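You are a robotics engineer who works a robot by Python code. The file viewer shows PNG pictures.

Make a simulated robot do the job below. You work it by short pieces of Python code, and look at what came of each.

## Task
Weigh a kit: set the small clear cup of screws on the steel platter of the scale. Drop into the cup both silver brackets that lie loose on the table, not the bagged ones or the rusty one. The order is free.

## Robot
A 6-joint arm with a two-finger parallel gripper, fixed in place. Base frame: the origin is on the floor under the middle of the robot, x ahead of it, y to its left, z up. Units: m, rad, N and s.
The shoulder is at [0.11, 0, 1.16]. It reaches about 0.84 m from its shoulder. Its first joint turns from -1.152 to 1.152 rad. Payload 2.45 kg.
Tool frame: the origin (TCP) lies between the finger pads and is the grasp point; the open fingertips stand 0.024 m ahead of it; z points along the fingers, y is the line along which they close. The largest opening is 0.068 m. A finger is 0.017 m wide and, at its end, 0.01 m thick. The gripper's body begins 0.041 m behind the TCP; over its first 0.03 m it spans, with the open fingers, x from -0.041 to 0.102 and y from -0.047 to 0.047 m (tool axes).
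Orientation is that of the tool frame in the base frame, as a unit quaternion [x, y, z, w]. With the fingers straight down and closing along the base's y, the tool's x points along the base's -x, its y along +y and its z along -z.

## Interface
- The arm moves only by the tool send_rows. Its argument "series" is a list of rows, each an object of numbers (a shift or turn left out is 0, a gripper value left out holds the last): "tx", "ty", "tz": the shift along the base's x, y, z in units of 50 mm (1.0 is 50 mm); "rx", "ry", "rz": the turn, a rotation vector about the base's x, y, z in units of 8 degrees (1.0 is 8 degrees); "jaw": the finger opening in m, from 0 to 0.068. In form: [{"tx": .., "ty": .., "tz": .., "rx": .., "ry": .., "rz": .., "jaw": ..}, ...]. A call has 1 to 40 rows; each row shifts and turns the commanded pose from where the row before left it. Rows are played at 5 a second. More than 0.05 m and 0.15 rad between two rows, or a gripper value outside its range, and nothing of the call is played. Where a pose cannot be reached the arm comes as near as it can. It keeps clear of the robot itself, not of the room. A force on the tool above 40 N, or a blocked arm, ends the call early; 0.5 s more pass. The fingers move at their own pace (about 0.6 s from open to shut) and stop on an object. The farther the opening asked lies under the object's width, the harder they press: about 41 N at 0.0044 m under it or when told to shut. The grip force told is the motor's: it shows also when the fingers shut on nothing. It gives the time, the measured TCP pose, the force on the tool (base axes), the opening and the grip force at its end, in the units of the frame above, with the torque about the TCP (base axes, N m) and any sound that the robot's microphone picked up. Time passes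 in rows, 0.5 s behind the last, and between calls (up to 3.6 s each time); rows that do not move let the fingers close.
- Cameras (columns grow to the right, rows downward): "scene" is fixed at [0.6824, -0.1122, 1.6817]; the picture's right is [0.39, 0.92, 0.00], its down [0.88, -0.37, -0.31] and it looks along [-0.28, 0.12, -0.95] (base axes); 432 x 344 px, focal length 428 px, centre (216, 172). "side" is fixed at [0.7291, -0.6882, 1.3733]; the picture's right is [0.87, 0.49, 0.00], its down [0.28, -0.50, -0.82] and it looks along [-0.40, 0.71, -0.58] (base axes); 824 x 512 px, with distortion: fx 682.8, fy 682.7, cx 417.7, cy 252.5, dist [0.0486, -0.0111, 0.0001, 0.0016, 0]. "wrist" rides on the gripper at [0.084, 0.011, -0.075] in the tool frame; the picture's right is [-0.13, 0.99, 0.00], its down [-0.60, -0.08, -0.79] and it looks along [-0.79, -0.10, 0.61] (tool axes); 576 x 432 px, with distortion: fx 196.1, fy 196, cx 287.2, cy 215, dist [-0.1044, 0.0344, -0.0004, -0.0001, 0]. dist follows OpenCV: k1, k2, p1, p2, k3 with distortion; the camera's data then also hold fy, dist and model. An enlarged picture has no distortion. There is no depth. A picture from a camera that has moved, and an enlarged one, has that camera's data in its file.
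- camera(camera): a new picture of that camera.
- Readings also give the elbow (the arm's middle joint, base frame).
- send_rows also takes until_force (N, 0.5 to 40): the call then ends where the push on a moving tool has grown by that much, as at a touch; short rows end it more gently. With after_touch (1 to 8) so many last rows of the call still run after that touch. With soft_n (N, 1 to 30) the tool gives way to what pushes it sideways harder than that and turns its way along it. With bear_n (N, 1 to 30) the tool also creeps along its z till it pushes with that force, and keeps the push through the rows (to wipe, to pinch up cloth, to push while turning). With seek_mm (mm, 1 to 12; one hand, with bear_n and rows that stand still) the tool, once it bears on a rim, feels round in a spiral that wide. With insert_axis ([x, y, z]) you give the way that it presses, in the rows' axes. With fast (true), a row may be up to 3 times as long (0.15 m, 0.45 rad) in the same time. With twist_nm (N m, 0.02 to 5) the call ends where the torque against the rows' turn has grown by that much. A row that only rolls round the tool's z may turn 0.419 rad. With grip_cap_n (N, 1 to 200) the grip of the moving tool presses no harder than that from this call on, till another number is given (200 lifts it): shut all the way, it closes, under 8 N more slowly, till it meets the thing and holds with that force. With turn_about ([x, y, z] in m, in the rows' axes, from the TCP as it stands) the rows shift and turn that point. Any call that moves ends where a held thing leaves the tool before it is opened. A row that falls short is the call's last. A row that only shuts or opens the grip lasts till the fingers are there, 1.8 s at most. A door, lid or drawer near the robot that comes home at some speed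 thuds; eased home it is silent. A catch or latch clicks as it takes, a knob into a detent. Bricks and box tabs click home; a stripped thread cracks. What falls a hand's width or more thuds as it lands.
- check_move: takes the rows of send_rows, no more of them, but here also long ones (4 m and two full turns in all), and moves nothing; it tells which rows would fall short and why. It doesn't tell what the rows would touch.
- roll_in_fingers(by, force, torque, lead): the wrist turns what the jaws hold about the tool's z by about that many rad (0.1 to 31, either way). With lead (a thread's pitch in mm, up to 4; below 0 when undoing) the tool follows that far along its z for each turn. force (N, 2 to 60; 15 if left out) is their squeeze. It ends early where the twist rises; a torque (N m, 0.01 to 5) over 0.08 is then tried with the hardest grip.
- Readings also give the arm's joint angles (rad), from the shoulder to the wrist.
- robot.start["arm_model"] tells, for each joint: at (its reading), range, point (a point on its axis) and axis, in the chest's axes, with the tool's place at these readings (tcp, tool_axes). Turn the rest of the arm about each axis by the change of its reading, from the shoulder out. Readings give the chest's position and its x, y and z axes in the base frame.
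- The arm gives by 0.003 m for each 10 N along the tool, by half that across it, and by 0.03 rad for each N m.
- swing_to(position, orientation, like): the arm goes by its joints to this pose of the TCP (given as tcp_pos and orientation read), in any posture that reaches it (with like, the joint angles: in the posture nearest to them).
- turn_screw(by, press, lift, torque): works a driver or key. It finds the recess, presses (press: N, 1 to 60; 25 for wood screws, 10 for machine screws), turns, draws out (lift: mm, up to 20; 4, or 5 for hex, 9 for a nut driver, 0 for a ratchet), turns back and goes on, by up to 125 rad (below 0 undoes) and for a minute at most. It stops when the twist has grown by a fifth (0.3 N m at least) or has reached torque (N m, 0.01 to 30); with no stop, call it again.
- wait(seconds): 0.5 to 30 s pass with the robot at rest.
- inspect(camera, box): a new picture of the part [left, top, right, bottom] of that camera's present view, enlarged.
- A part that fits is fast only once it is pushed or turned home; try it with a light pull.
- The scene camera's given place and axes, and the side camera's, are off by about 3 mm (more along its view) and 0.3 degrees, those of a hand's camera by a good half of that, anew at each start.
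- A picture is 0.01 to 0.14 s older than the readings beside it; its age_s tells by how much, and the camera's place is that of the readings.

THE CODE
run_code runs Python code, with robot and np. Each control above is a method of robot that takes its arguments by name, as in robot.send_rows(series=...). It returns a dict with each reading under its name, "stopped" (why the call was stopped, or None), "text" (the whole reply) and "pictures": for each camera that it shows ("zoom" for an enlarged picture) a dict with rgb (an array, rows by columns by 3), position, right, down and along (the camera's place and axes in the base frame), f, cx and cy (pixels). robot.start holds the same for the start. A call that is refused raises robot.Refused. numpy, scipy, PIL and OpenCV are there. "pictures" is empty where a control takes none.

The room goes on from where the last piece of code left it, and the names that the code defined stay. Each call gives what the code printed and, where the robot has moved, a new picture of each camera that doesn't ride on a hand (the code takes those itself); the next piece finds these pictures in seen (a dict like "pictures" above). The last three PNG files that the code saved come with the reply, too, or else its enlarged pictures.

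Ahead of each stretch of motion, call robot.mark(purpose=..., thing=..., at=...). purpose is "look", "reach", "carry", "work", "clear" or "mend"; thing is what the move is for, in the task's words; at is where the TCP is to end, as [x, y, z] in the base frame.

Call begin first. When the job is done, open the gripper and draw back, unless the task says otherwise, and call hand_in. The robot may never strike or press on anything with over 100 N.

Request:
begin()

```text
The code runs in /workdir/runs/start0.
t: 0.0
tcp_pos: [0.3008, -0.3437, 1.017]
orientation: [0.001, 1.0, 0.0, 0.0]
force: [0.4, -1.1, 0.1]
moment: [0.01, 0.0, -0.04]
gripper_width: 0.0678
grasp_force: 0.0
joint angles: [1.065, 0.401, 0.0, 2.044, -0.002, 0.695, -1.063]
elbow: [0.1832, -0.1317, 1.4412]
chest position: [0.1103, -0.0016, 1.1594]
chest axes: [[1.0, -0.0002, 0.0], [0.0002, 1.0, 0.0], [0.0, 0.0, 1.0]]
at 0 s; pictures: scene, side
```

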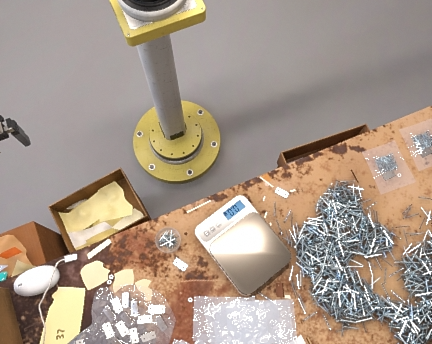

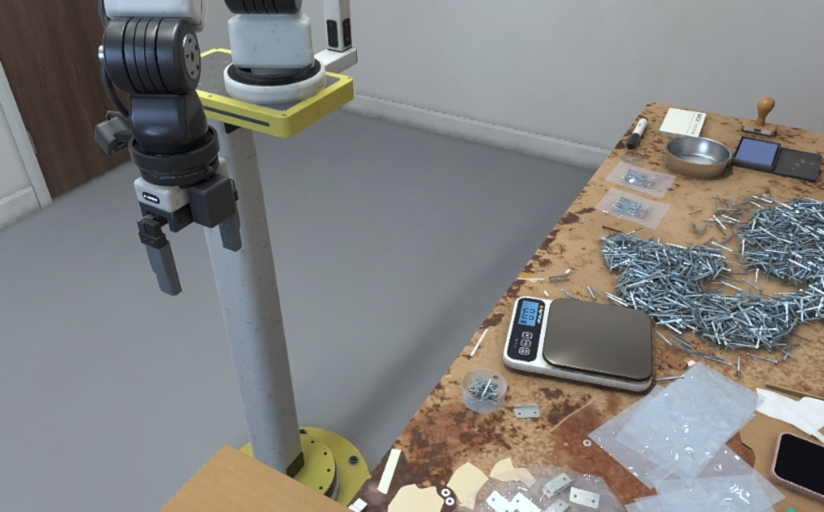

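```python
from PIL import Image
import cv2
print(robot.start.keys())
print(robot.start['arm_model'])
for k,p in robot.start['pictures'].items():
    print(k,{a:b for a,b in p.items() if a!='rgb'})
def save(p,name):
    Image.fromarray(np.asarray(p['rgb']).astype(np.uint8)).save(name)
Z={}
def zoom(cam,box,name):
    r=robot.inspect(camera=cam,box=box)
    p=r['pictures']['zoom']; Z[name]=p; save(p,name+'.png')
    print(name,p['rgb'].shape,{a:b for a,b in p.items() if a!='rgb'})
    return p
zoom('scene',[130,160,310,310],'a')
zoom('side',[440,240,680,440],'b')
zoom('scene',[0,172,216,344],'c')
```

```text
dict_keys(['stopped', 'text', 't', 'tcp_pos', 'orientation', 'force', 'moment', 'gripper_width', 'grasp_force', 'joint angles', 'elbow', 'chest position', 'chest axes', 'pictures', 'arm_model'])
{'at': [1.065, 0.40212, 0.0, 2.0443, -0.0014, 0.69516, -1.06291], 'range': [[-1.11701, 1.11701], [-0.31416, 2.70526], [0.0, 0.0], [0.03491, 2.56563], [-2.86234, 2.86234], [-2.00713, 2.00713], [-3.00197, 3.00197]], 'point': [[0.0, 0.0, -0.118], [0.0, 0.0, 0.0], [0.018, -0.0325, 0.0875], [0.0729, -0.1315, 0.2803], [0.1176, -0.2123, 0.2143], [0.19, -0.3431, 0.0351], [0.19, -0.3431, -0.0309]], 'axis': [[0.0, 0.0, -1.0], [0.8748, 0.4846, 0.0], [0.0, 0.0, 0.0], [0.8748, 0.4846, 0.0], [0.3103, -0.5602, -0.768], [0.8743, 0.4855, -0.0009], [-0.0008, -0.0003, -1.0]], 'slides': [False, False, False, False, False, False, False], 'tcp': [0.1899, -0.3431, -0.1419], 'tool_axes': [[-1.0, 0.001, 0.0008], [0.001, 1.0, -0.0003], [-0.0008, -0.0003, -1.0]]}
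scene {'position': array([ 0.6824, -0.1122,  1.6817]), 'right': array([0.3855, 0.9227, 0.    ]), 'down': array([ 0.8778, -0.3667, -0.3081]), 'along': array([-0.2843,  0.1188, -0.9514]), 'f': 427.6, 'cx': 216.0, 'cy': 172.0, 'age_s': 0.086}
wrist {'position': array([ 0.2149, -0.3314,  1.0933]), 'right': array([1.300e-01, 9.916e-01, 2.000e-04]), 'down': array([ 0.6039, -0.0793,  0.793 ]), 'along': array([ 0.7863, -0.1029, -0.6091]), 'f': 196.1, 'cx': 287.2, 'cy': 215.0, 'fy': 196.0, 'dist': array([-1.044e-01,  3.440e-02, -4.000e-04, -1.000e-04,  0.000e+00]), 'model': 'radial', 'age_s': 0.106}
side {'position': array([ 0.7291, -0.6882,  1.3733]), 'right': array([0.87  , 0.4931, 0.    ]), 'down': array([ 0.2841, -0.5012, -0.8174]), 'along': array([-0.4031,  0.7111, -0.5761]), 'f': 682.8, 'cx': 417.7, 'cy': 252.5, 'fy': 682.7, 'dist': array([ 0.0486, -0.0111,  0.0001,  0.0016,  0.    ]), 'model': 'radial', 'age_s': 0.108}
a (344, 432, 3) {'position': array([ 0.6824, -0.1122,  1.6817]), 'right': array([0.3855, 0.9227, 0.    ]), 'down': array([ 0.8778, -0.3667, -0.3081]), 'along': array([-0.2843,  0.1188, -0.9514]), 'f': 980.7, 'cx': 206.8, 'cy': 27.5, 'age_s': 0.086}
b (511, 824, 3) {'position': array([ 0.7291, -0.6882,  1.3733]), 'right': array([0.87  , 0.4931, 0.    ]), 'down': array([ 0.2841, -0.5012, -0.8174]), 'along': array([-0.4031,  0.7111, -0.5761]), 'f': 1750.4, 'cx': 50.2, 'cy': 32.0, 'age_s': 0.108}
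c (344, 432, 3) {'position': array([ 0.6824, -0.1122,  1.6817]), 'right': array([0.3855, 0.9227, 0.    ]), 'down': array([ 0.8778, -0.3667, -0.3081]), 'along': array([-0.2843,  0.1188, -0.9514]), 'f': 855.2, 'cx': 432.0, 'cy': 0.0, 'age_s': 0.086}
at 0 s; pictures: a.png, b.png, c.png
```

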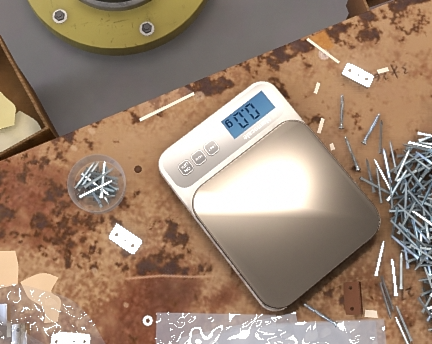

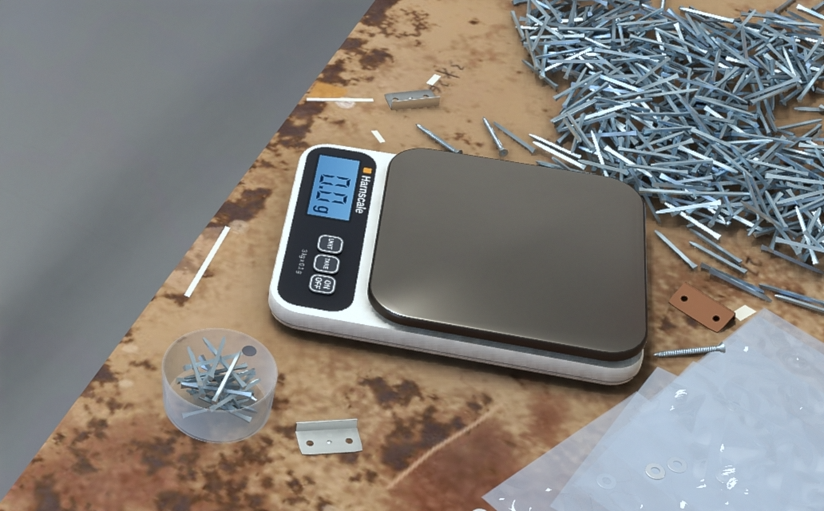

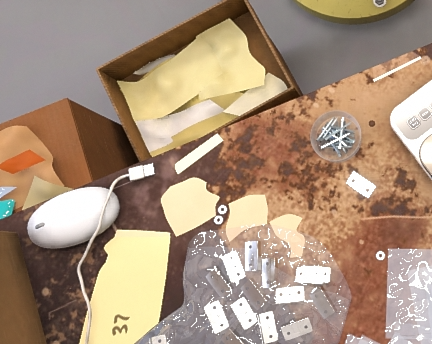

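```python
zoom('side',[450,355,570,430],'s1')
zoom('side',[510,245,610,307],'s2')
save(robot.start['pictures']['wrist'],'w0.png')
```

```text
s1 (511, 824, 3) {'position': array([ 0.7291, -0.6882,  1.3733]), 'right': array([0.87  , 0.4931, 0.    ]), 'down': array([ 0.2841, -0.5012, -0.8174]), 'along': array([-0.4031,  0.7111, -0.5761]), 'f': 4665.2, 'cx': -215.8, 'cy': -697.6, 'age_s': 0.108}
s2 (511, 824, 3) {'position': array([ 0.7291, -0.6882,  1.3733]), 'right': array([0.87  , 0.4931, 0.    ]), 'down': array([ 0.2841, -0.5012, -0.8174]), 'along': array([-0.4031,  0.7111, -0.5761]), 'f': 5632.3, 'cx': -757.4, 'cy': 61.9, 'age_s': 0.108}
at 0 s; pictures: s1.png, s2.png, w0.png
```

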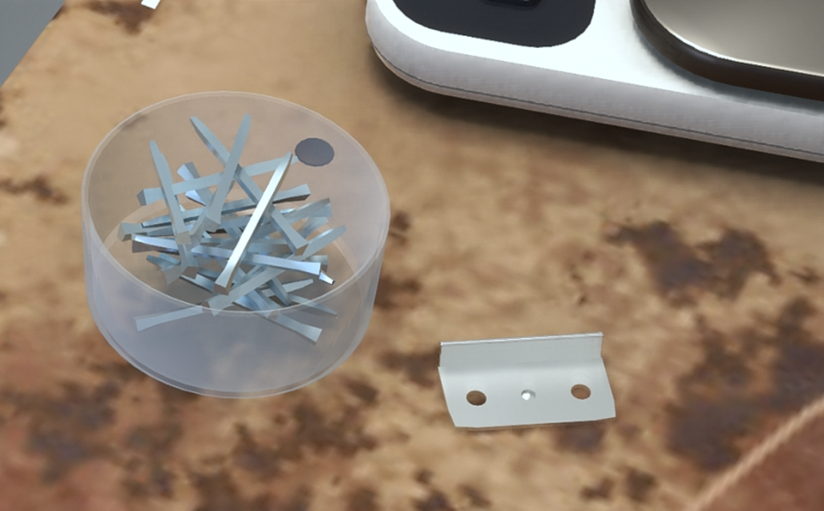

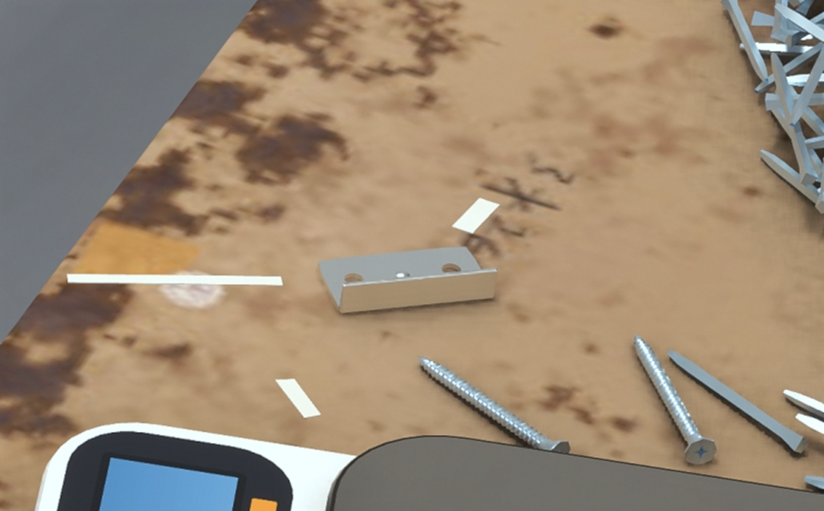

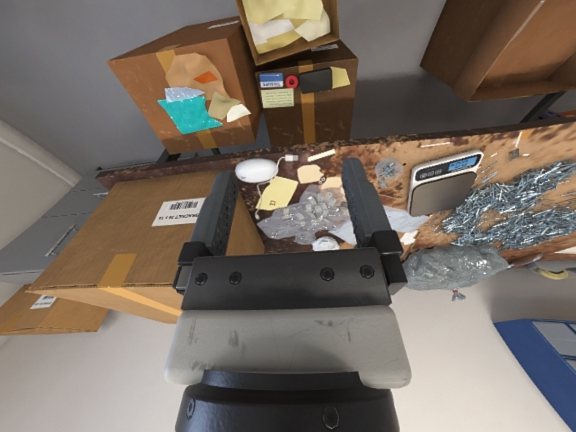

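```python
def zoom2(cam,box,name,s=2):
    p=zoom(cam,box,name)
    im=Image.fromarray(p['rgb']); im.resize((im.width*s,im.height*s),Image.BICUBIC).save(name+'.png')
zoom2('scene',[140,222,206,275],'t1')
zoom2('scene',[250,168,316,221],'t2')
zoom2('scene',[180,190,310,300],'t3')
```

```text
t1 (344, 432, 3) {'position': array([ 0.6824, -0.1122,  1.6817]), 'right': array([0.3855, 0.9227, 0.    ]), 'down': array([ 0.8778, -0.3667, -0.3081]), 'along': array([-0.2843,  0.1188, -0.9514]), 'f': 2775.5, 'cx': 495.1, 'cy': -324.5, 'age_s': 0.086}
t2 (344, 432, 3) {'position': array([ 0.6824, -0.1122,  1.6817]), 'right': array([0.3855, 0.9227, 0.    ]), 'down': array([ 0.8778, -0.3667, -0.3081]), 'along': array([-0.2843,  0.1188, -0.9514]), 'f': 2775.5, 'cx': -218.9, 'cy': 26.0, 'age_s': 0.086}
t3 (344, 432, 3) {'position': array([ 0.6824, -0.1122,  1.6817]), 'right': array([0.3855, 0.9227, 0.    ]), 'down': array([ 0.8778, -0.3667, -0.3081]), 'along': array([-0.2843,  0.1188, -0.9514]), 'f': 1337.3, 'cx': 125.3, 'cy': -56.3, 'age_s': 0.086}
at 0 s; pictures: t1.png, t2.png, t3.png
```

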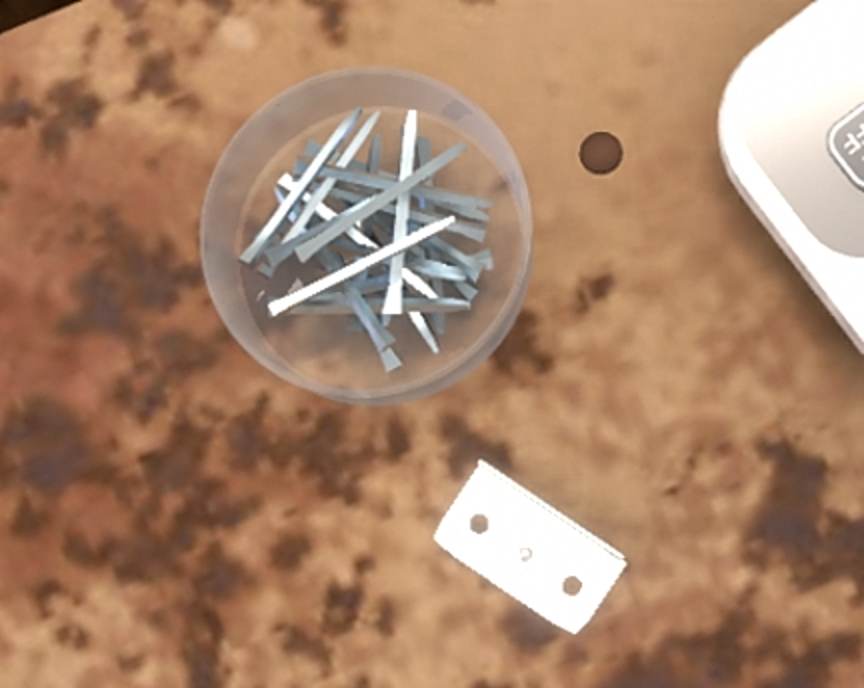

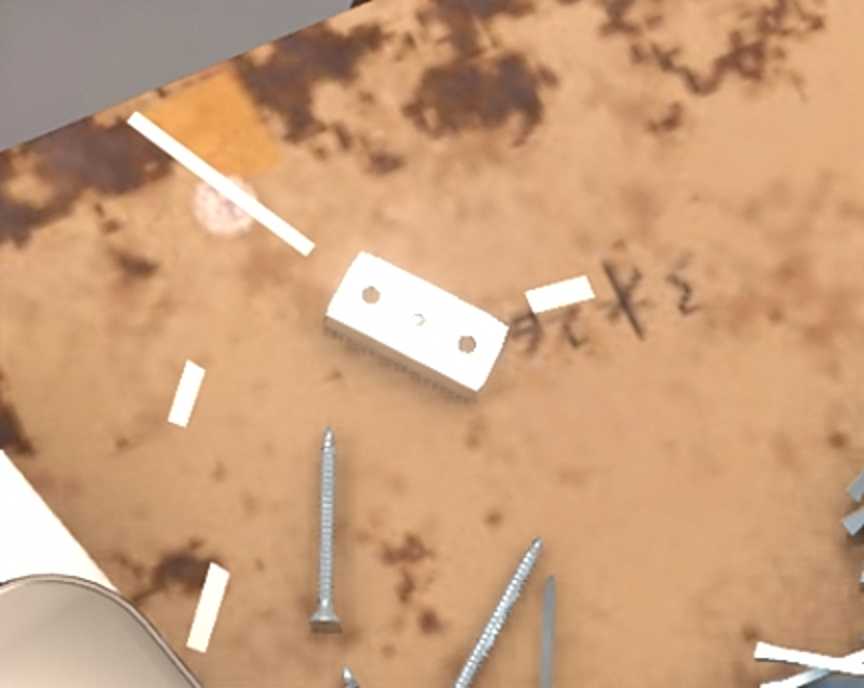

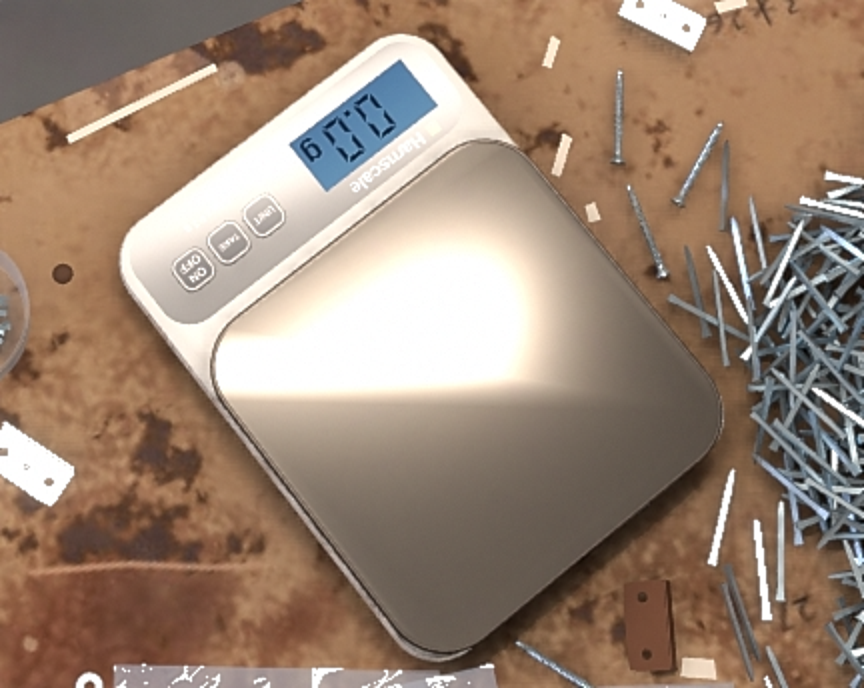

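```python
def ray(p,u,v,s=1):
    if s!=1: u=(u+0.5)/s-0.5; v=(v+0.5)/s-0.5
    fy=p.get('fy',p['f'])
    if 'dist' in p:
        K=np.array([[p['f'],0,p['cx']],[0,fy,p['cy']],[0,0,1.]])
        x,y=cv2.undistortPoints(np.array([[[u,v]]],float),K,np.array(p['dist']))[0,0]
    else: x,y=(u-p['cx'])/p['f'],(v-p['cy'])/fy
    d=p['along']+x*p['right']+y*p['down']
    return np.array(p['position']),d/np.linalg.norm(d)
def tri(*rs):
    A=np.zeros((3,3));b=np.zeros(3)
    for o,d in rs:
        M=np.eye(3)-np.outer(d,d);A+=M;b+=M@o
    X=np.linalg.solve(A,b)
    return X,[round(float(np.linalg.norm(np.cross(X-o,d))),4) for o,d in rs]
def onz(r,z):
    o,d=r; return o+d*(z-o[2])/d[2]
def proj(p,X):
    v=np.asarray(X)-p['position']; x=v@p['right']/(v@p['along']); y=v@p['down']/(v@p['along'])
    if 'dist' in p:
        k1,k2,p1,p2,k3=p['dist'];r2=x*x+y*y;q=1+k1*r2+k2*r2*r2
        x,y=x*q+2*p1*x*y+p2*(r2+2*x*x),y*q+p1*(r2+2*y*y)+2*p2*x*y
    return np.stack([p['cx']+p['f']*x,p['cy']+p.get('fy',p['f'])*y],-1)
np.set_printoptions(precision=4,suppress=True)
for n,a,pa,b,pb in [('b1 h1','s1',(476.5,398),'t1',(479,523)),('b1 h2','s1',(580.5,392),'t1',(572,585)),('b1 c','s1',(528,394.5),'t1',(526,553)),
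 ('b1 ft1','s1',(441.5,343),'t1',(481,461)),('b1 ft2','s1',(602,333),'t1',(627,561)),('b1 e1','s1',(455,427),'t1',(434,538)),('b1 e2','s1',(616,417),'t1',(576,634)),
 ('dot','s1',(314,151.5),'t1',(601,153)),
 ('b2 h1','s2',(353,278),'t2',(371,294)),('b2 h2','s2',(451,268),'t2',(467,344)),('b2 e1','s2',(319,261),'t2',(362,252)),('b2 e2','s2',(467,247),'t2',(509,327)),
 ('b2 ft1','s2',(343,285),'t2',(326,315)),('b2 ft2','s2',(496,270),'t2',(477,391)),
 ('stick1','s2',(68,278),'t2',(131,117)),('stick2','s2',(282,281),'t2',(311,249)),('paper','s2',(476,216),'t2',(560,294)),('paper','s2',(297,398),'t2',(187,394))]:
    print(n,*tri(ray(Z[a],*pa),ray(Z[b],*pb,2)))
zoom2('wrist',[360,140,456,212],'w1',2)
zoom2('wrist',[470,120,566,192],'w2',2)
```

```text
b1 h1 [ 0.561  -0.1518  0.7552] [0.0013, 0.0013]
b1 h2 [ 0.5761 -0.1414  0.7548] [0.0012, 0.0012]
b1 c [ 0.5684 -0.1464  0.7549] [0.0012, 0.0012]
b1 ft1 [ 0.5524 -0.1477  0.7603] [0.0012, 0.0012]
b1 ft2 [ 0.5761 -0.1316  0.7601] [0.0008, 0.0008]
b1 e1 [ 0.5603 -0.1595  0.755 ] [0.0012, 0.0012]
b1 e2 [ 0.5836 -0.1436  0.7548] [0.0011, 0.0011]
dot [ 0.5119 -0.111   0.7542] [0.0014, 0.0014]
b2 h1 [0.502  0.1161 0.7542] [0.0022, 0.0022]
b2 h2 [0.5164 0.1275 0.7543] [0.0021, 0.0021]
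b2 e1 [0.4946 0.1179 0.7542] [0.0023, 0.0023]
b2 e2 [0.5165 0.1357 0.7538] [0.0023, 0.0023]
b2 ft1 [0.5033 0.106  0.7598] [0.002, 0.002]
b2 ft2 [0.5255 0.1242 0.7595] [0.0021, 0.0021]
stick1 [0.4568 0.0912 0.7539] [0.0023, 0.0023]
stick2 [0.4906 0.1102 0.7532] [0.0023, 0.0023]
paper [0.5145 0.1466 0.753 ] [0.0023, 0.0023]
paper [0.5055 0.0794 0.7532] [0.002, 0.002]
w1 (435, 576, 3) {'position': array([ 0.2149, -0.3314,  1.0933]), 'right': array([0.13  , 0.9916, 0.0002]), 'down': array([ 0.6039, -0.0793,  0.793 ]), 'along': array([ 0.7863, -0.1029, -0.6091]), 'f': 1047.8, 'cx': -394.7, 'cy': 441.2, 'age_s': 0.106}
w2 (435, 576, 3) {'position': array([ 0.2149, -0.3314,  1.0933]), 'right': array([0.13  , 0.9916, 0.0002]), 'down': array([ 0.6039, -0.0793,  0.793 ]), 'along': array([ 0.7863, -0.1029, -0.6091]), 'f': 1085.8, 'cx': -1076.7, 'cy': 569.5, 'age_s': 0.106}
at 0 s; pictures: w1.png, w2.png
```

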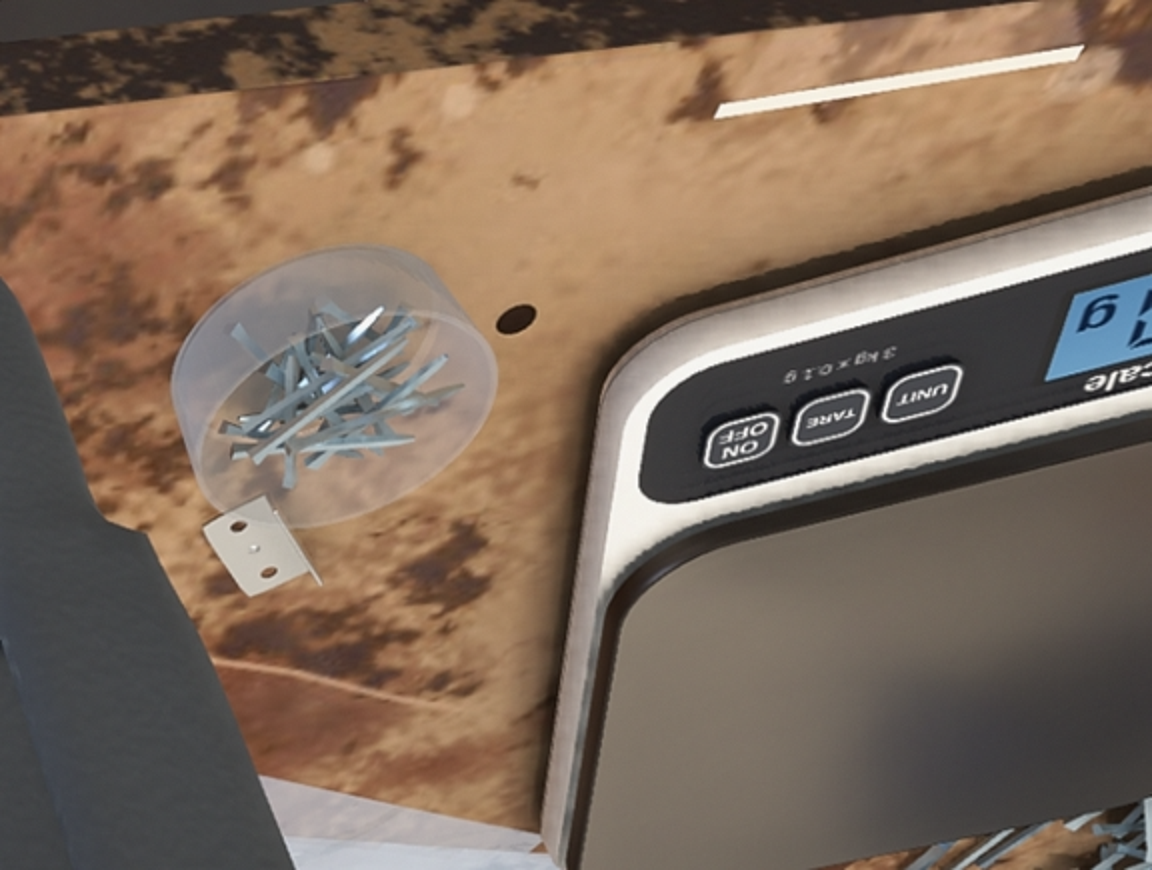

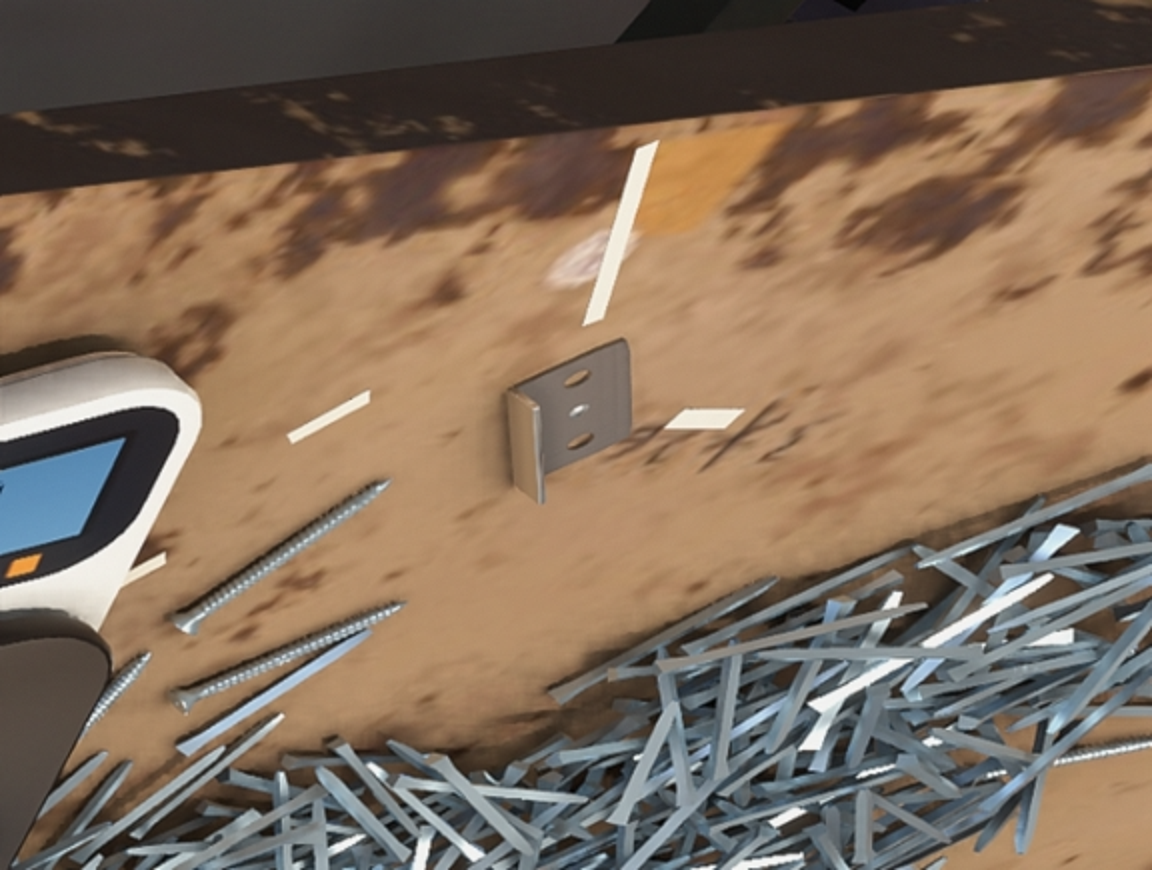

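```python
for n,a,pa,b,pb,c,pc in [('b1 h1','s1',(476.5,398),'t1',(479,523),'w1',(238.5,526)),('b1 h2','s1',(580.5,392),'t1',(572,585),'w1',(268.5,572.5)),
 ('dot','s1',(314,151.5),'t1',(601,153),'w1',(516.5,319)),
 ('b2 h1','s2',(353,278),'t2',(371,294),'w2',(577,378)),('b2 h2','s2',(451,268),'t2',(467,344),'w2',(580,442)),
 ('paper','s2',(476,216),'t2',(560,294),'w2',(705,419)),('paper','s2',(297,398),'t2',(187,394),'w2',(329,416))]:
    r=[ray(Z[a],*pa),ray(Z[b],*pb,2),ray(Z[c],*pc,2)]
    print(n,*tri(*r),'| sw',*tri(r[0],r[2]),'| tw',*tri(r[1],r[2]))
from scipy.optimize import least_squares
rim={'s1':([(82,200),(110,133),(160,102),(225,91),(290,102),(350,137),(389,208),(370,263),(320,299),(245,314),(170,301),(110,264)],1),
 't1':([(201,232),(225,148),(290,84),(368,67),(450,88),(512,153),(533,230),(505,318),(440,378),(366,395),(290,378),(225,318)],2),
 'w1':([(497,375),(480,335),(420,311),(350,320),(280,352),(197,462),(220,508),(300,527),(400,495),(470,437)],2)}
def circ(P):
    A=np.c_[2*P[:,:2],np.ones(len(P))];s=np.linalg.lstsq(A,(P[:,:2]**2).sum(1),rcond=None)[0]
    r=np.sqrt(s[2]+s[0]**2+s[1]**2);return s[:2],r,np.std(np.linalg.norm(P[:,:2]-s[:2],axis=1))
for z in (0.778,0.782,0.786):
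    for k,(pts,s) in rim.items():
        print(z,k,*circ(np.array([onz(ray(Z[k],*q,s),z) for q in pts])))
bot={'s1':([(95,315),(130,360),(180,387),(240,397),(300,386),(345,358),(370,320)],1),'t1':([(245,300),(310,388),(380,405),(450,385),(505,330)],2),'w1':([(172,380),(200,320),(260,272),(330,248),(390,247),(425,263)],2)}
for k,(pts,s) in bot.items(): print('bot',k,*circ(np.array([onz(ray(Z[k],*q,s),0.753) for q in pts])))
zoom('side',[490,280,670,400],'s3')
zoom2('wrist',[400,140,500,220],'w3',2)
```

```text
b1 h1 [ 0.5598 -0.15    0.7516] [0.002, 0.0022, 0.0017] | sw [ 0.5607 -0.1474  0.7494] [0.0005, 0.0005] | tw [ 0.5585 -0.1507  0.7518] [0.0016, 0.0016]
b1 h2 [ 0.575  -0.1397  0.7516] [0.0018, 0.002, 0.0016] | sw [ 0.576  -0.1373  0.7496] [0.0005, 0.0005] | tw [ 0.5739 -0.1404  0.7519] [0.0014, 0.0014]
dot [ 0.5103 -0.1089  0.7506] [0.0022, 0.0023, 0.0019] | sw [ 0.5112 -0.1057  0.7479] [0.0005, 0.0005] | tw [ 0.509  -0.1098  0.751 ] [0.0017, 0.0017]
b2 h1 [0.5005 0.1184 0.7517] [0.0029, 0.0023, 0.0019] | sw [0.5019 0.1241 0.7482] [0.0002, 0.0002] | tw [0.4986 0.117  0.7529] [0.0012, 0.0012]
b2 h2 [0.5151 0.1299 0.7519] [0.0029, 0.0023, 0.0019] | sw [0.5166 0.1356 0.7485] [0.0003, 0.0003] | tw [0.5132 0.1285 0.7531] [0.0012, 0.0012]
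paper [0.5132 0.1488 0.7511] [0.003, 0.0023, 0.002] | sw [0.5148 0.1549 0.7475] [0.0005, 0.0005] | tw [0.5112 0.1473 0.7526] [0.0012, 0.0012]
paper [0.5041 0.0817 0.7508] [0.0027, 0.0022, 0.002] | sw [0.5054 0.0869 0.7474] [0.0002, 0.0002] | tw [0.5023 0.0804 0.752 ] [0.0013, 0.0013]
0.778 s1 [ 0.5144 -0.1507] 0.026525590339662546 0.00020691280233154995
0.778 t1 [ 0.5118 -0.151 ] 0.02686216776997201 0.00027251294563166535
0.778 w1 [ 0.5069 -0.1499] 0.026311310997011436 0.00027351523282987886
0.782 s1 [ 0.5158 -0.1543] 0.026347356908853835 0.00020552249289207568
0.782 t1 [ 0.5125 -0.1509] 0.02674326916304321 0.00027130673584687705
0.782 w1 [ 0.5032 -0.1522] 0.025977517010366054 0.00027004532819520426
0.786 s1 [ 0.5173 -0.1579] 0.02616912347804576 0.00020413218345258363
0.786 t1 [ 0.5133 -0.1507] 0.026624370556115544 0.00027010052606206463
0.786 w1 [ 0.4995 -0.1545] 0.025643723023729328 0.0002665754235604859
bot s1 [ 0.5137 -0.1478] 0.02515763905449507 0.00010912566120000251
bot t1 [ 0.5133 -0.1516] 0.02354350086174893 4.9399155541412065e-05
bot w1 [ 0.5096 -0.1485] 0.02540841761768203 9.389887515399692e-05
s3 (511, 824, 3) {'position': array([ 0.7291, -0.6882,  1.3733]), 'right': array([0.87  , 0.4931, 0.    ]), 'down': array([ 0.2841, -0.5012, -0.8174]), 'along': array([-0.4031,  0.7111, -0.5761]), 'f': 2913.0, 'cx': -275.6, 'cy': -116.6, 'age_s': 0.108}
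w3 (435, 576, 3) {'position': array([ 0.2149, -0.3314,  1.0933]), 'right': array([0.13  , 0.9916, 0.0002]), 'down': array([ 0.6039, -0.0793,  0.793 ]), 'along': array([ 0.7863, -0.1029, -0.6091]), 'f': 982.3, 'cx': -583.0, 'cy': 407.2, 'age_s': 0.106}
at 0 s; pictures: s3.png, w3.png
```

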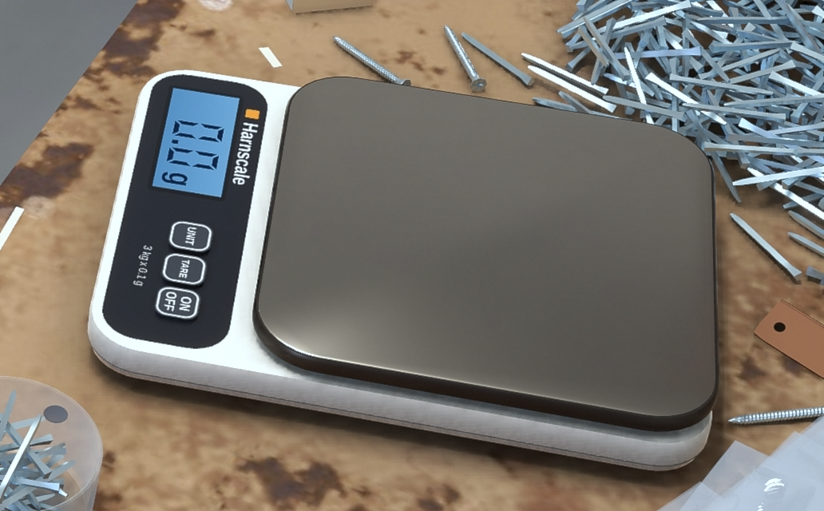

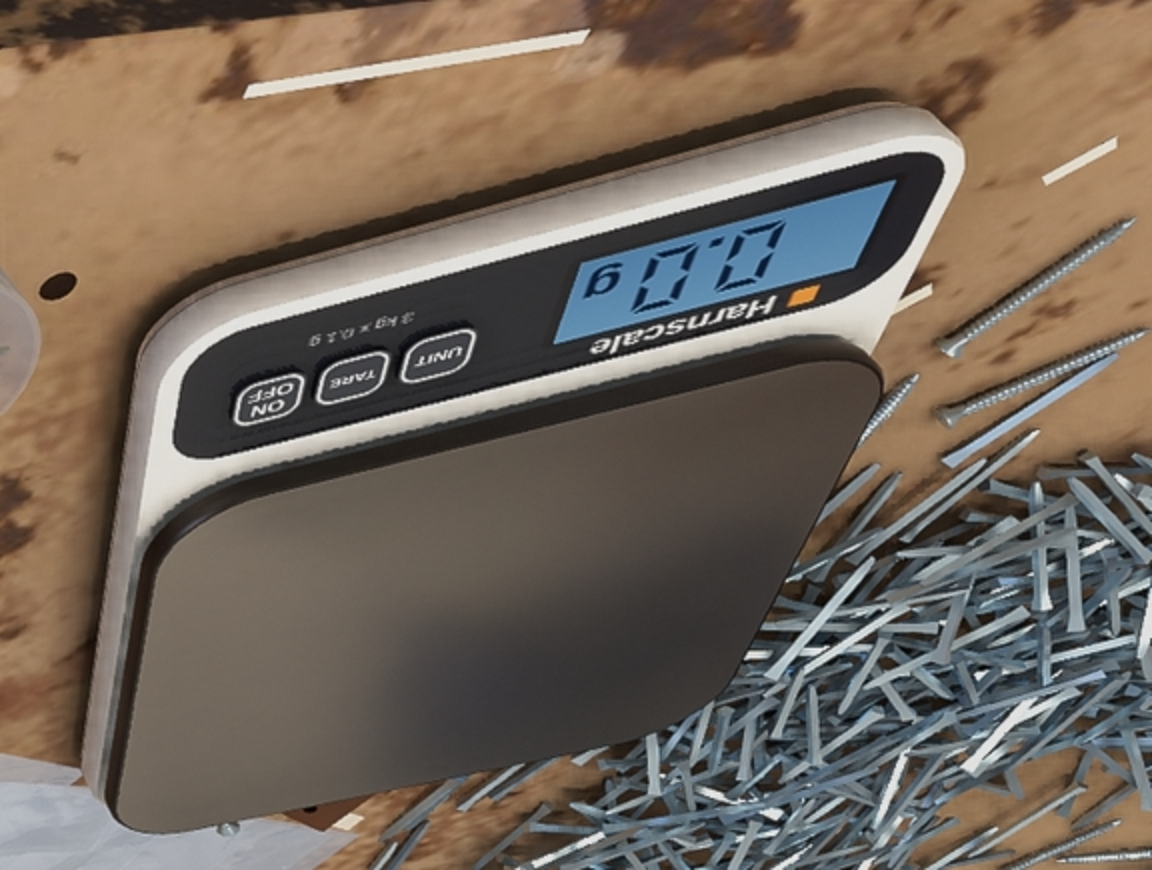

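```python
E={'t3':(2,[[(240,317),(440,156)],[(225,412),(385,624)],[(480,638),(700,465)],[(540,170),(705,376)]]),
's3':(1,[[(288,110),(259,290)],[(320,358),(640,412)],[(713,180),(715,370)],[(360,79),(660,127)]]),
'w3':(2,[[(240,500),(800,364)],[(150,600),(118,790)],[(190,829),(660,734)],[(870,425),(740,670)]])}
def res(q):
    cx,cy,z,a,hx,hy=q;ex=np.array([np.cos(a),np.sin(a)]);ey=np.array([-np.sin(a),np.cos(a)]);o=[]
    for k,(s,ed) in E.items():
        for e,(n,h) in zip(ed,[(-ex,hx),(-ey,hy),(ex,hx),(ey,hy)]):
            for p in e: o.append((onz(ray(Z[k],*p,s),z)[:2]-[cx,cy])@n-h)
    return o
s=least_squares(res,[0.59,0,0.78,0.2,0.06,0.06]);print(s.x,np.array(s.fun))
for n,a,b,c in [('lcd',(173,88),(401,60),(896,180)),('lcd',(239,97),(438,106),(868,261)),('lcd',(222,198),(327,192),(554,343)),('lcd',(153,187),(290,145),(579,262))]:
    print(n,*tri(ray(Z['s3'],*a),ray(Z['t3'],*b,2),ray(Z['w3'],*c,2)))
zoom('side',[60,90,300,310],'g')
zoom2('wrist',[160,130,420,325],'g2',2)
zoom('side',[100,330,500,512],'g3')
```

```text
[0.6032 0.0008 0.7767 0.2592 0.0657 0.0669] [ 0.0005  0.0026  0.0033  0.0034 -0.0012  0.0003 -0.0012 -0.0019 -0.0025
 -0.0026 -0.0009 -0.0021  0.0023  0.0016 -0.0006 -0.0009  0.0012  0.0008
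 -0.0017 -0.0019 -0.0015 -0.0014  0.0022  0.0025]
lcd [0.4892 0.0281 0.769 ] [0.0024, 0.0023, 0.0022]
lcd [0.5092 0.0342 0.7691] [0.0029, 0.0031, 0.0032]
lcd [ 0.5229 -0.0144  0.7687] [0.0027, 0.0024, 0.002]
lcd [ 0.5023 -0.0199  0.7682] [0.0024, 0.0022, 0.0018]
g (511, 824, 3) {'position': array([ 0.7291, -0.6882,  1.3733]), 'right': array([0.87  , 0.4931, 0.    ]), 'down': array([ 0.2841, -0.5012, -0.8174]), 'along': array([-0.4031,  0.7111, -0.5761]), 'f': 1590.6, 'cx': 961.1, 'cy': 377.2, 'age_s': 0.108}
g2 (435, 576, 3) {'position': array([ 0.2149, -0.3314,  1.0933]), 'right': array([0.13  , 0.9916, 0.0002]), 'down': array([ 0.6039, -0.0793,  0.793 ]), 'along': array([ 0.7863, -0.1029, -0.6091]), 'f': 406.2, 'cx': 281.3, 'cy': 188.7, 'age_s': 0.106}
g3 (511, 824, 3) {'position': array([ 0.7291, -0.6882,  1.3733]), 'right': array([0.87  , 0.4931, 0.    ]), 'down': array([ 0.2841, -0.5012, -0.8174]), 'along': array([-0.4031,  0.7111, -0.5761]), 'f': 1416.1, 'cx': 653.5, 'cy': -25.2, 'age_s': 0.108}
at 0 s; pictures: g.png, g2.png, g3.png
```

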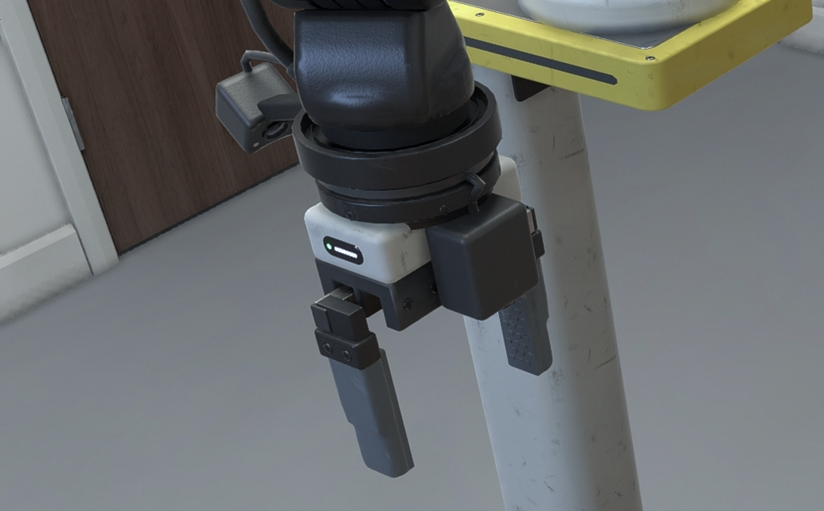

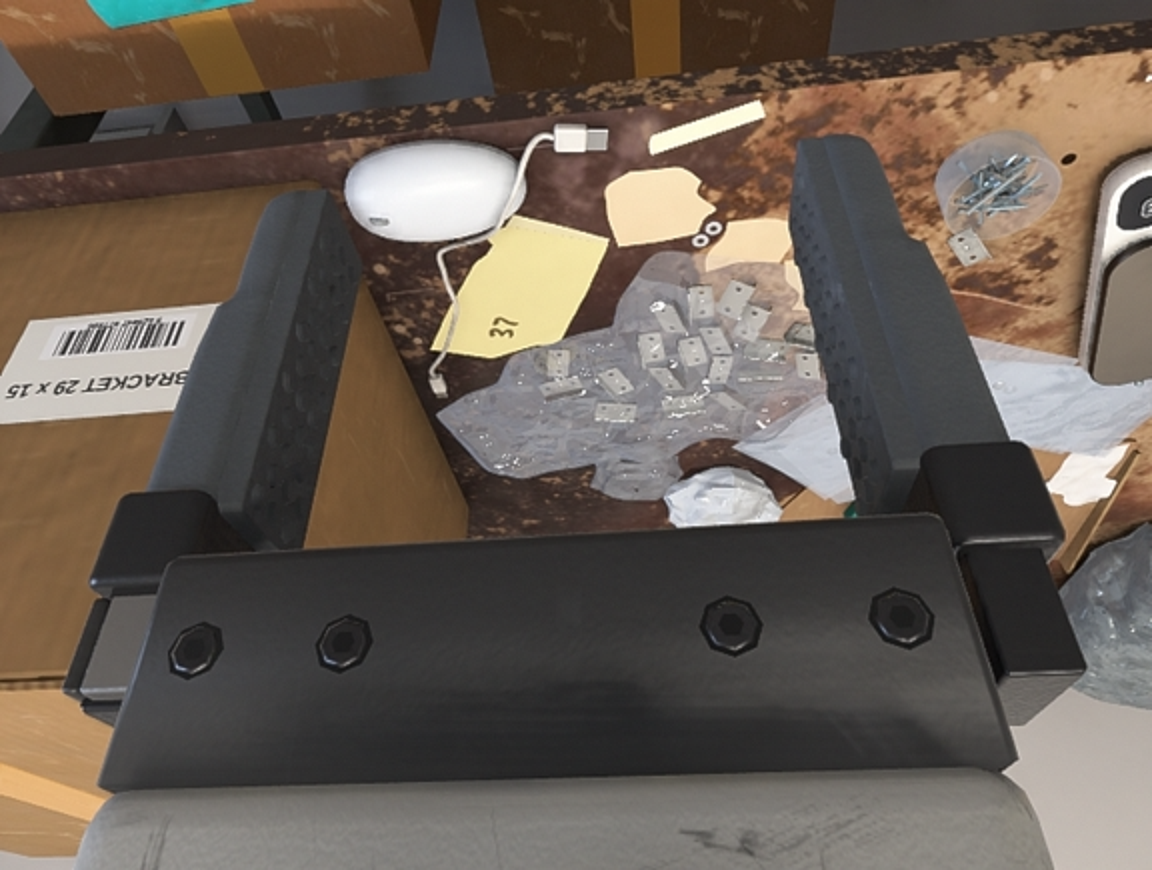

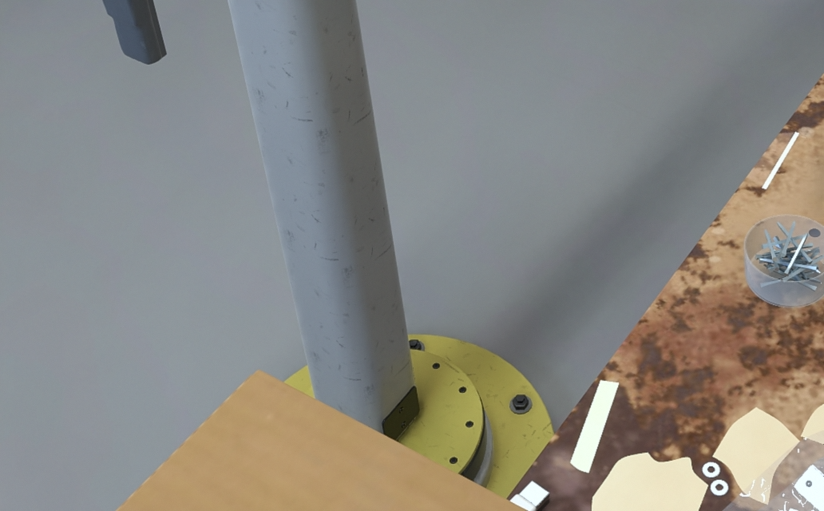

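```python
from scipy.spatial.transform import Rotation as Rot
R0=Rot.from_quat([0,1,0,0])
def ori(yaw): return Rot.from_euler('z',yaw,degrees=True)*R0
S={'p':np.array(robot.start['tcp_pos']),'R':Rot.from_quat(robot.start['orientation'])}
def upd(r,show=True):
    S['p']=np.array(r['tcp_pos']);S['R']=Rot.from_quat(r['orientation']);S['r']=r
    if show: print({k:r.get(k) for k in ('t','stopped','tcp_pos','force','gripper_width','grasp_force')},'rot',(S['R']*R0.inv()).as_euler('xyz',degrees=True))
    return r
def bez(P,n=400):
    from math import comb
    P=np.array(P,float);t=np.linspace(0,1,n)[:,None];m=len(P)-1
    return sum(comb(m,i)*t**i*(1-t)**(m-i)*P[i] for i in range(m+1))
def plan(ctrl,yaw,step=0.035,jaw=None,jr=(0,1),rr=(0,1),n=None,p0=None,Rs=None):
    p0=S['p'] if p0 is None else np.array(p0);Rs=S['R'] if Rs is None else Rs
    C=bez([p0]+list(ctrl));L=np.r_[0,np.cumsum(np.linalg.norm(np.diff(C,axis=0),axis=1))]
    rv=(ori(yaw)*Rs.inv()).as_rotvec() if yaw is not None else np.zeros(3)
    if n is None: n=max(3,int(np.ceil(1.5*L[-1]/step)),int(np.ceil(1.5*np.linalg.norm(rv)/0.13/(rr[1]-rr[0]))))
    t=np.linspace(0,1,n+1);e=3*t*t-2*t**3
    P=np.stack([np.interp(e*L[-1],L,C[:,i]) for i in range(3)],1)
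    u=np.clip((t-rr[0])/(rr[1]-rr[0]),0,1);er=3*u*u-2*u**3
    rows=[]
    for i in range(n):
        d=(P[i+1]-P[i])/0.05;w=np.degrees(rv*(er[i+1]-er[i]))/8
        row=dict(zip(('tx','ty','tz','rx','ry','rz'),map(float,np.r_[d,w])))
        if jaw is not None and t[i+1]>=jr[0]: row['jaw']=jaw
        rows.append(row)
    return rows,P
print('box corner',*tri(ray(Z['g3'],258,371),ray(Z['g2'],322,183,2)))
YAW=-55.5
rows,P=plan([[0.42,-0.225,1.0],[0.5112,-0.149,0.93],[0.5112,-0.149,0.83]],YAW,step=0.04)
print(P)
c=robot.check_move(series=rows);print(c['text'])
```

```text
box corner [ 0.3789 -0.4276  0.8803] [0.0057, 0.0057]
[[ 0.3008 -0.3437  1.017 ]
 [ 0.3046 -0.3399  1.0164]
 [ 0.3154 -0.3293  1.0146]
 [ 0.3319 -0.3131  1.0112]
 [ 0.3529 -0.2927  1.0057]
 [ 0.3774 -0.2694  0.9973]
 [ 0.4037 -0.2447  0.9856]
 [ 0.4305 -0.2201  0.9699]
 [ 0.4559 -0.1971  0.95  ]
 [ 0.478  -0.1776  0.9261]
 [ 0.4948 -0.1629  0.8995]
 [ 0.5052 -0.1541  0.873 ]
 [ 0.5099 -0.1501  0.8505]
 [ 0.5111 -0.1491  0.8354]
 [ 0.5112 -0.149   0.83  ]]
every row is in reach
at 0 s; pictures: scene, side
```

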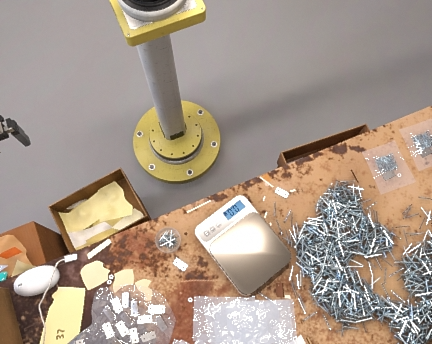

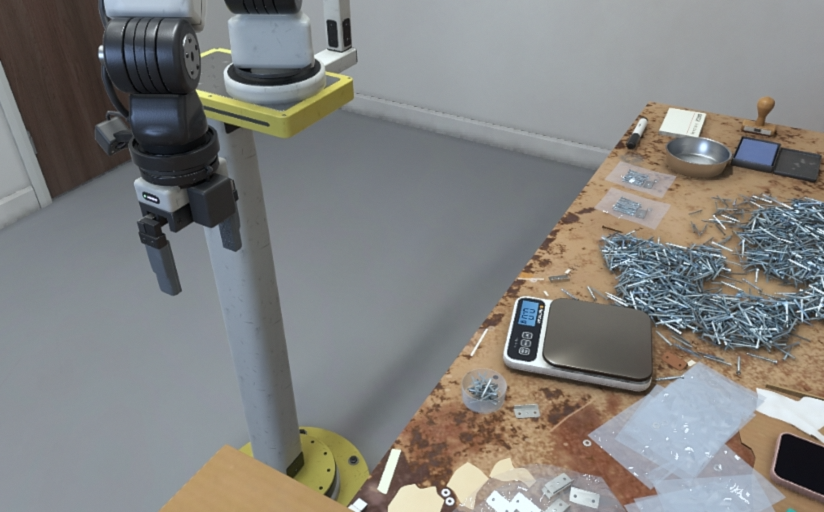

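```python
robot.mark(purpose='reach',thing='small clear cup of screws',at=[0.5112,-0.149,0.781])
r=upd(robot.send_rows(series=rows))
p=robot.camera(camera='wrist')['pictures']['wrist'];Z['h0']=p;save(p,'h0.png')
zoom2('wrist',[220,70,360,175],'h1',2)
zoom('side',[420,300,570,430],'h2')
```

```text
{'t': 3.3, 'stopped': None, 'tcp_pos': [0.5099, -0.1479, 0.8304], 'force': [-0.1, -0.6, 0.2], 'gripper_width': 0.0678, 'grasp_force': 0.0} rot [  0.1549  -0.0478 -55.6933]
h1 (435, 576, 3) {'position': array([ 0.47  , -0.0728,  0.905 ]), 'right': array([ 0.8914,  0.4532, -0.    ]), 'down': array([ 0.2765, -0.5439,  0.7924]), 'along': array([ 0.359 , -0.7063, -0.6101]), 'f': 748.4, 'cx': 276.4, 'cy': 588.5, 'age_s': 0.114}
h2 (511, 824, 3) {'position': array([ 0.7291, -0.6882,  1.3733]), 'right': array([0.87  , 0.4931, 0.    ]), 'down': array([ 0.2841, -0.5012, -0.8174]), 'along': array([-0.4031,  0.7111, -0.5761]), 'f': 2691.6, 'cx': 108.5, 'cy': -186.7, 'age_s': 0.117}
at 3 s; pictures: scene, side, h0.png, h1.png, h2.png
```

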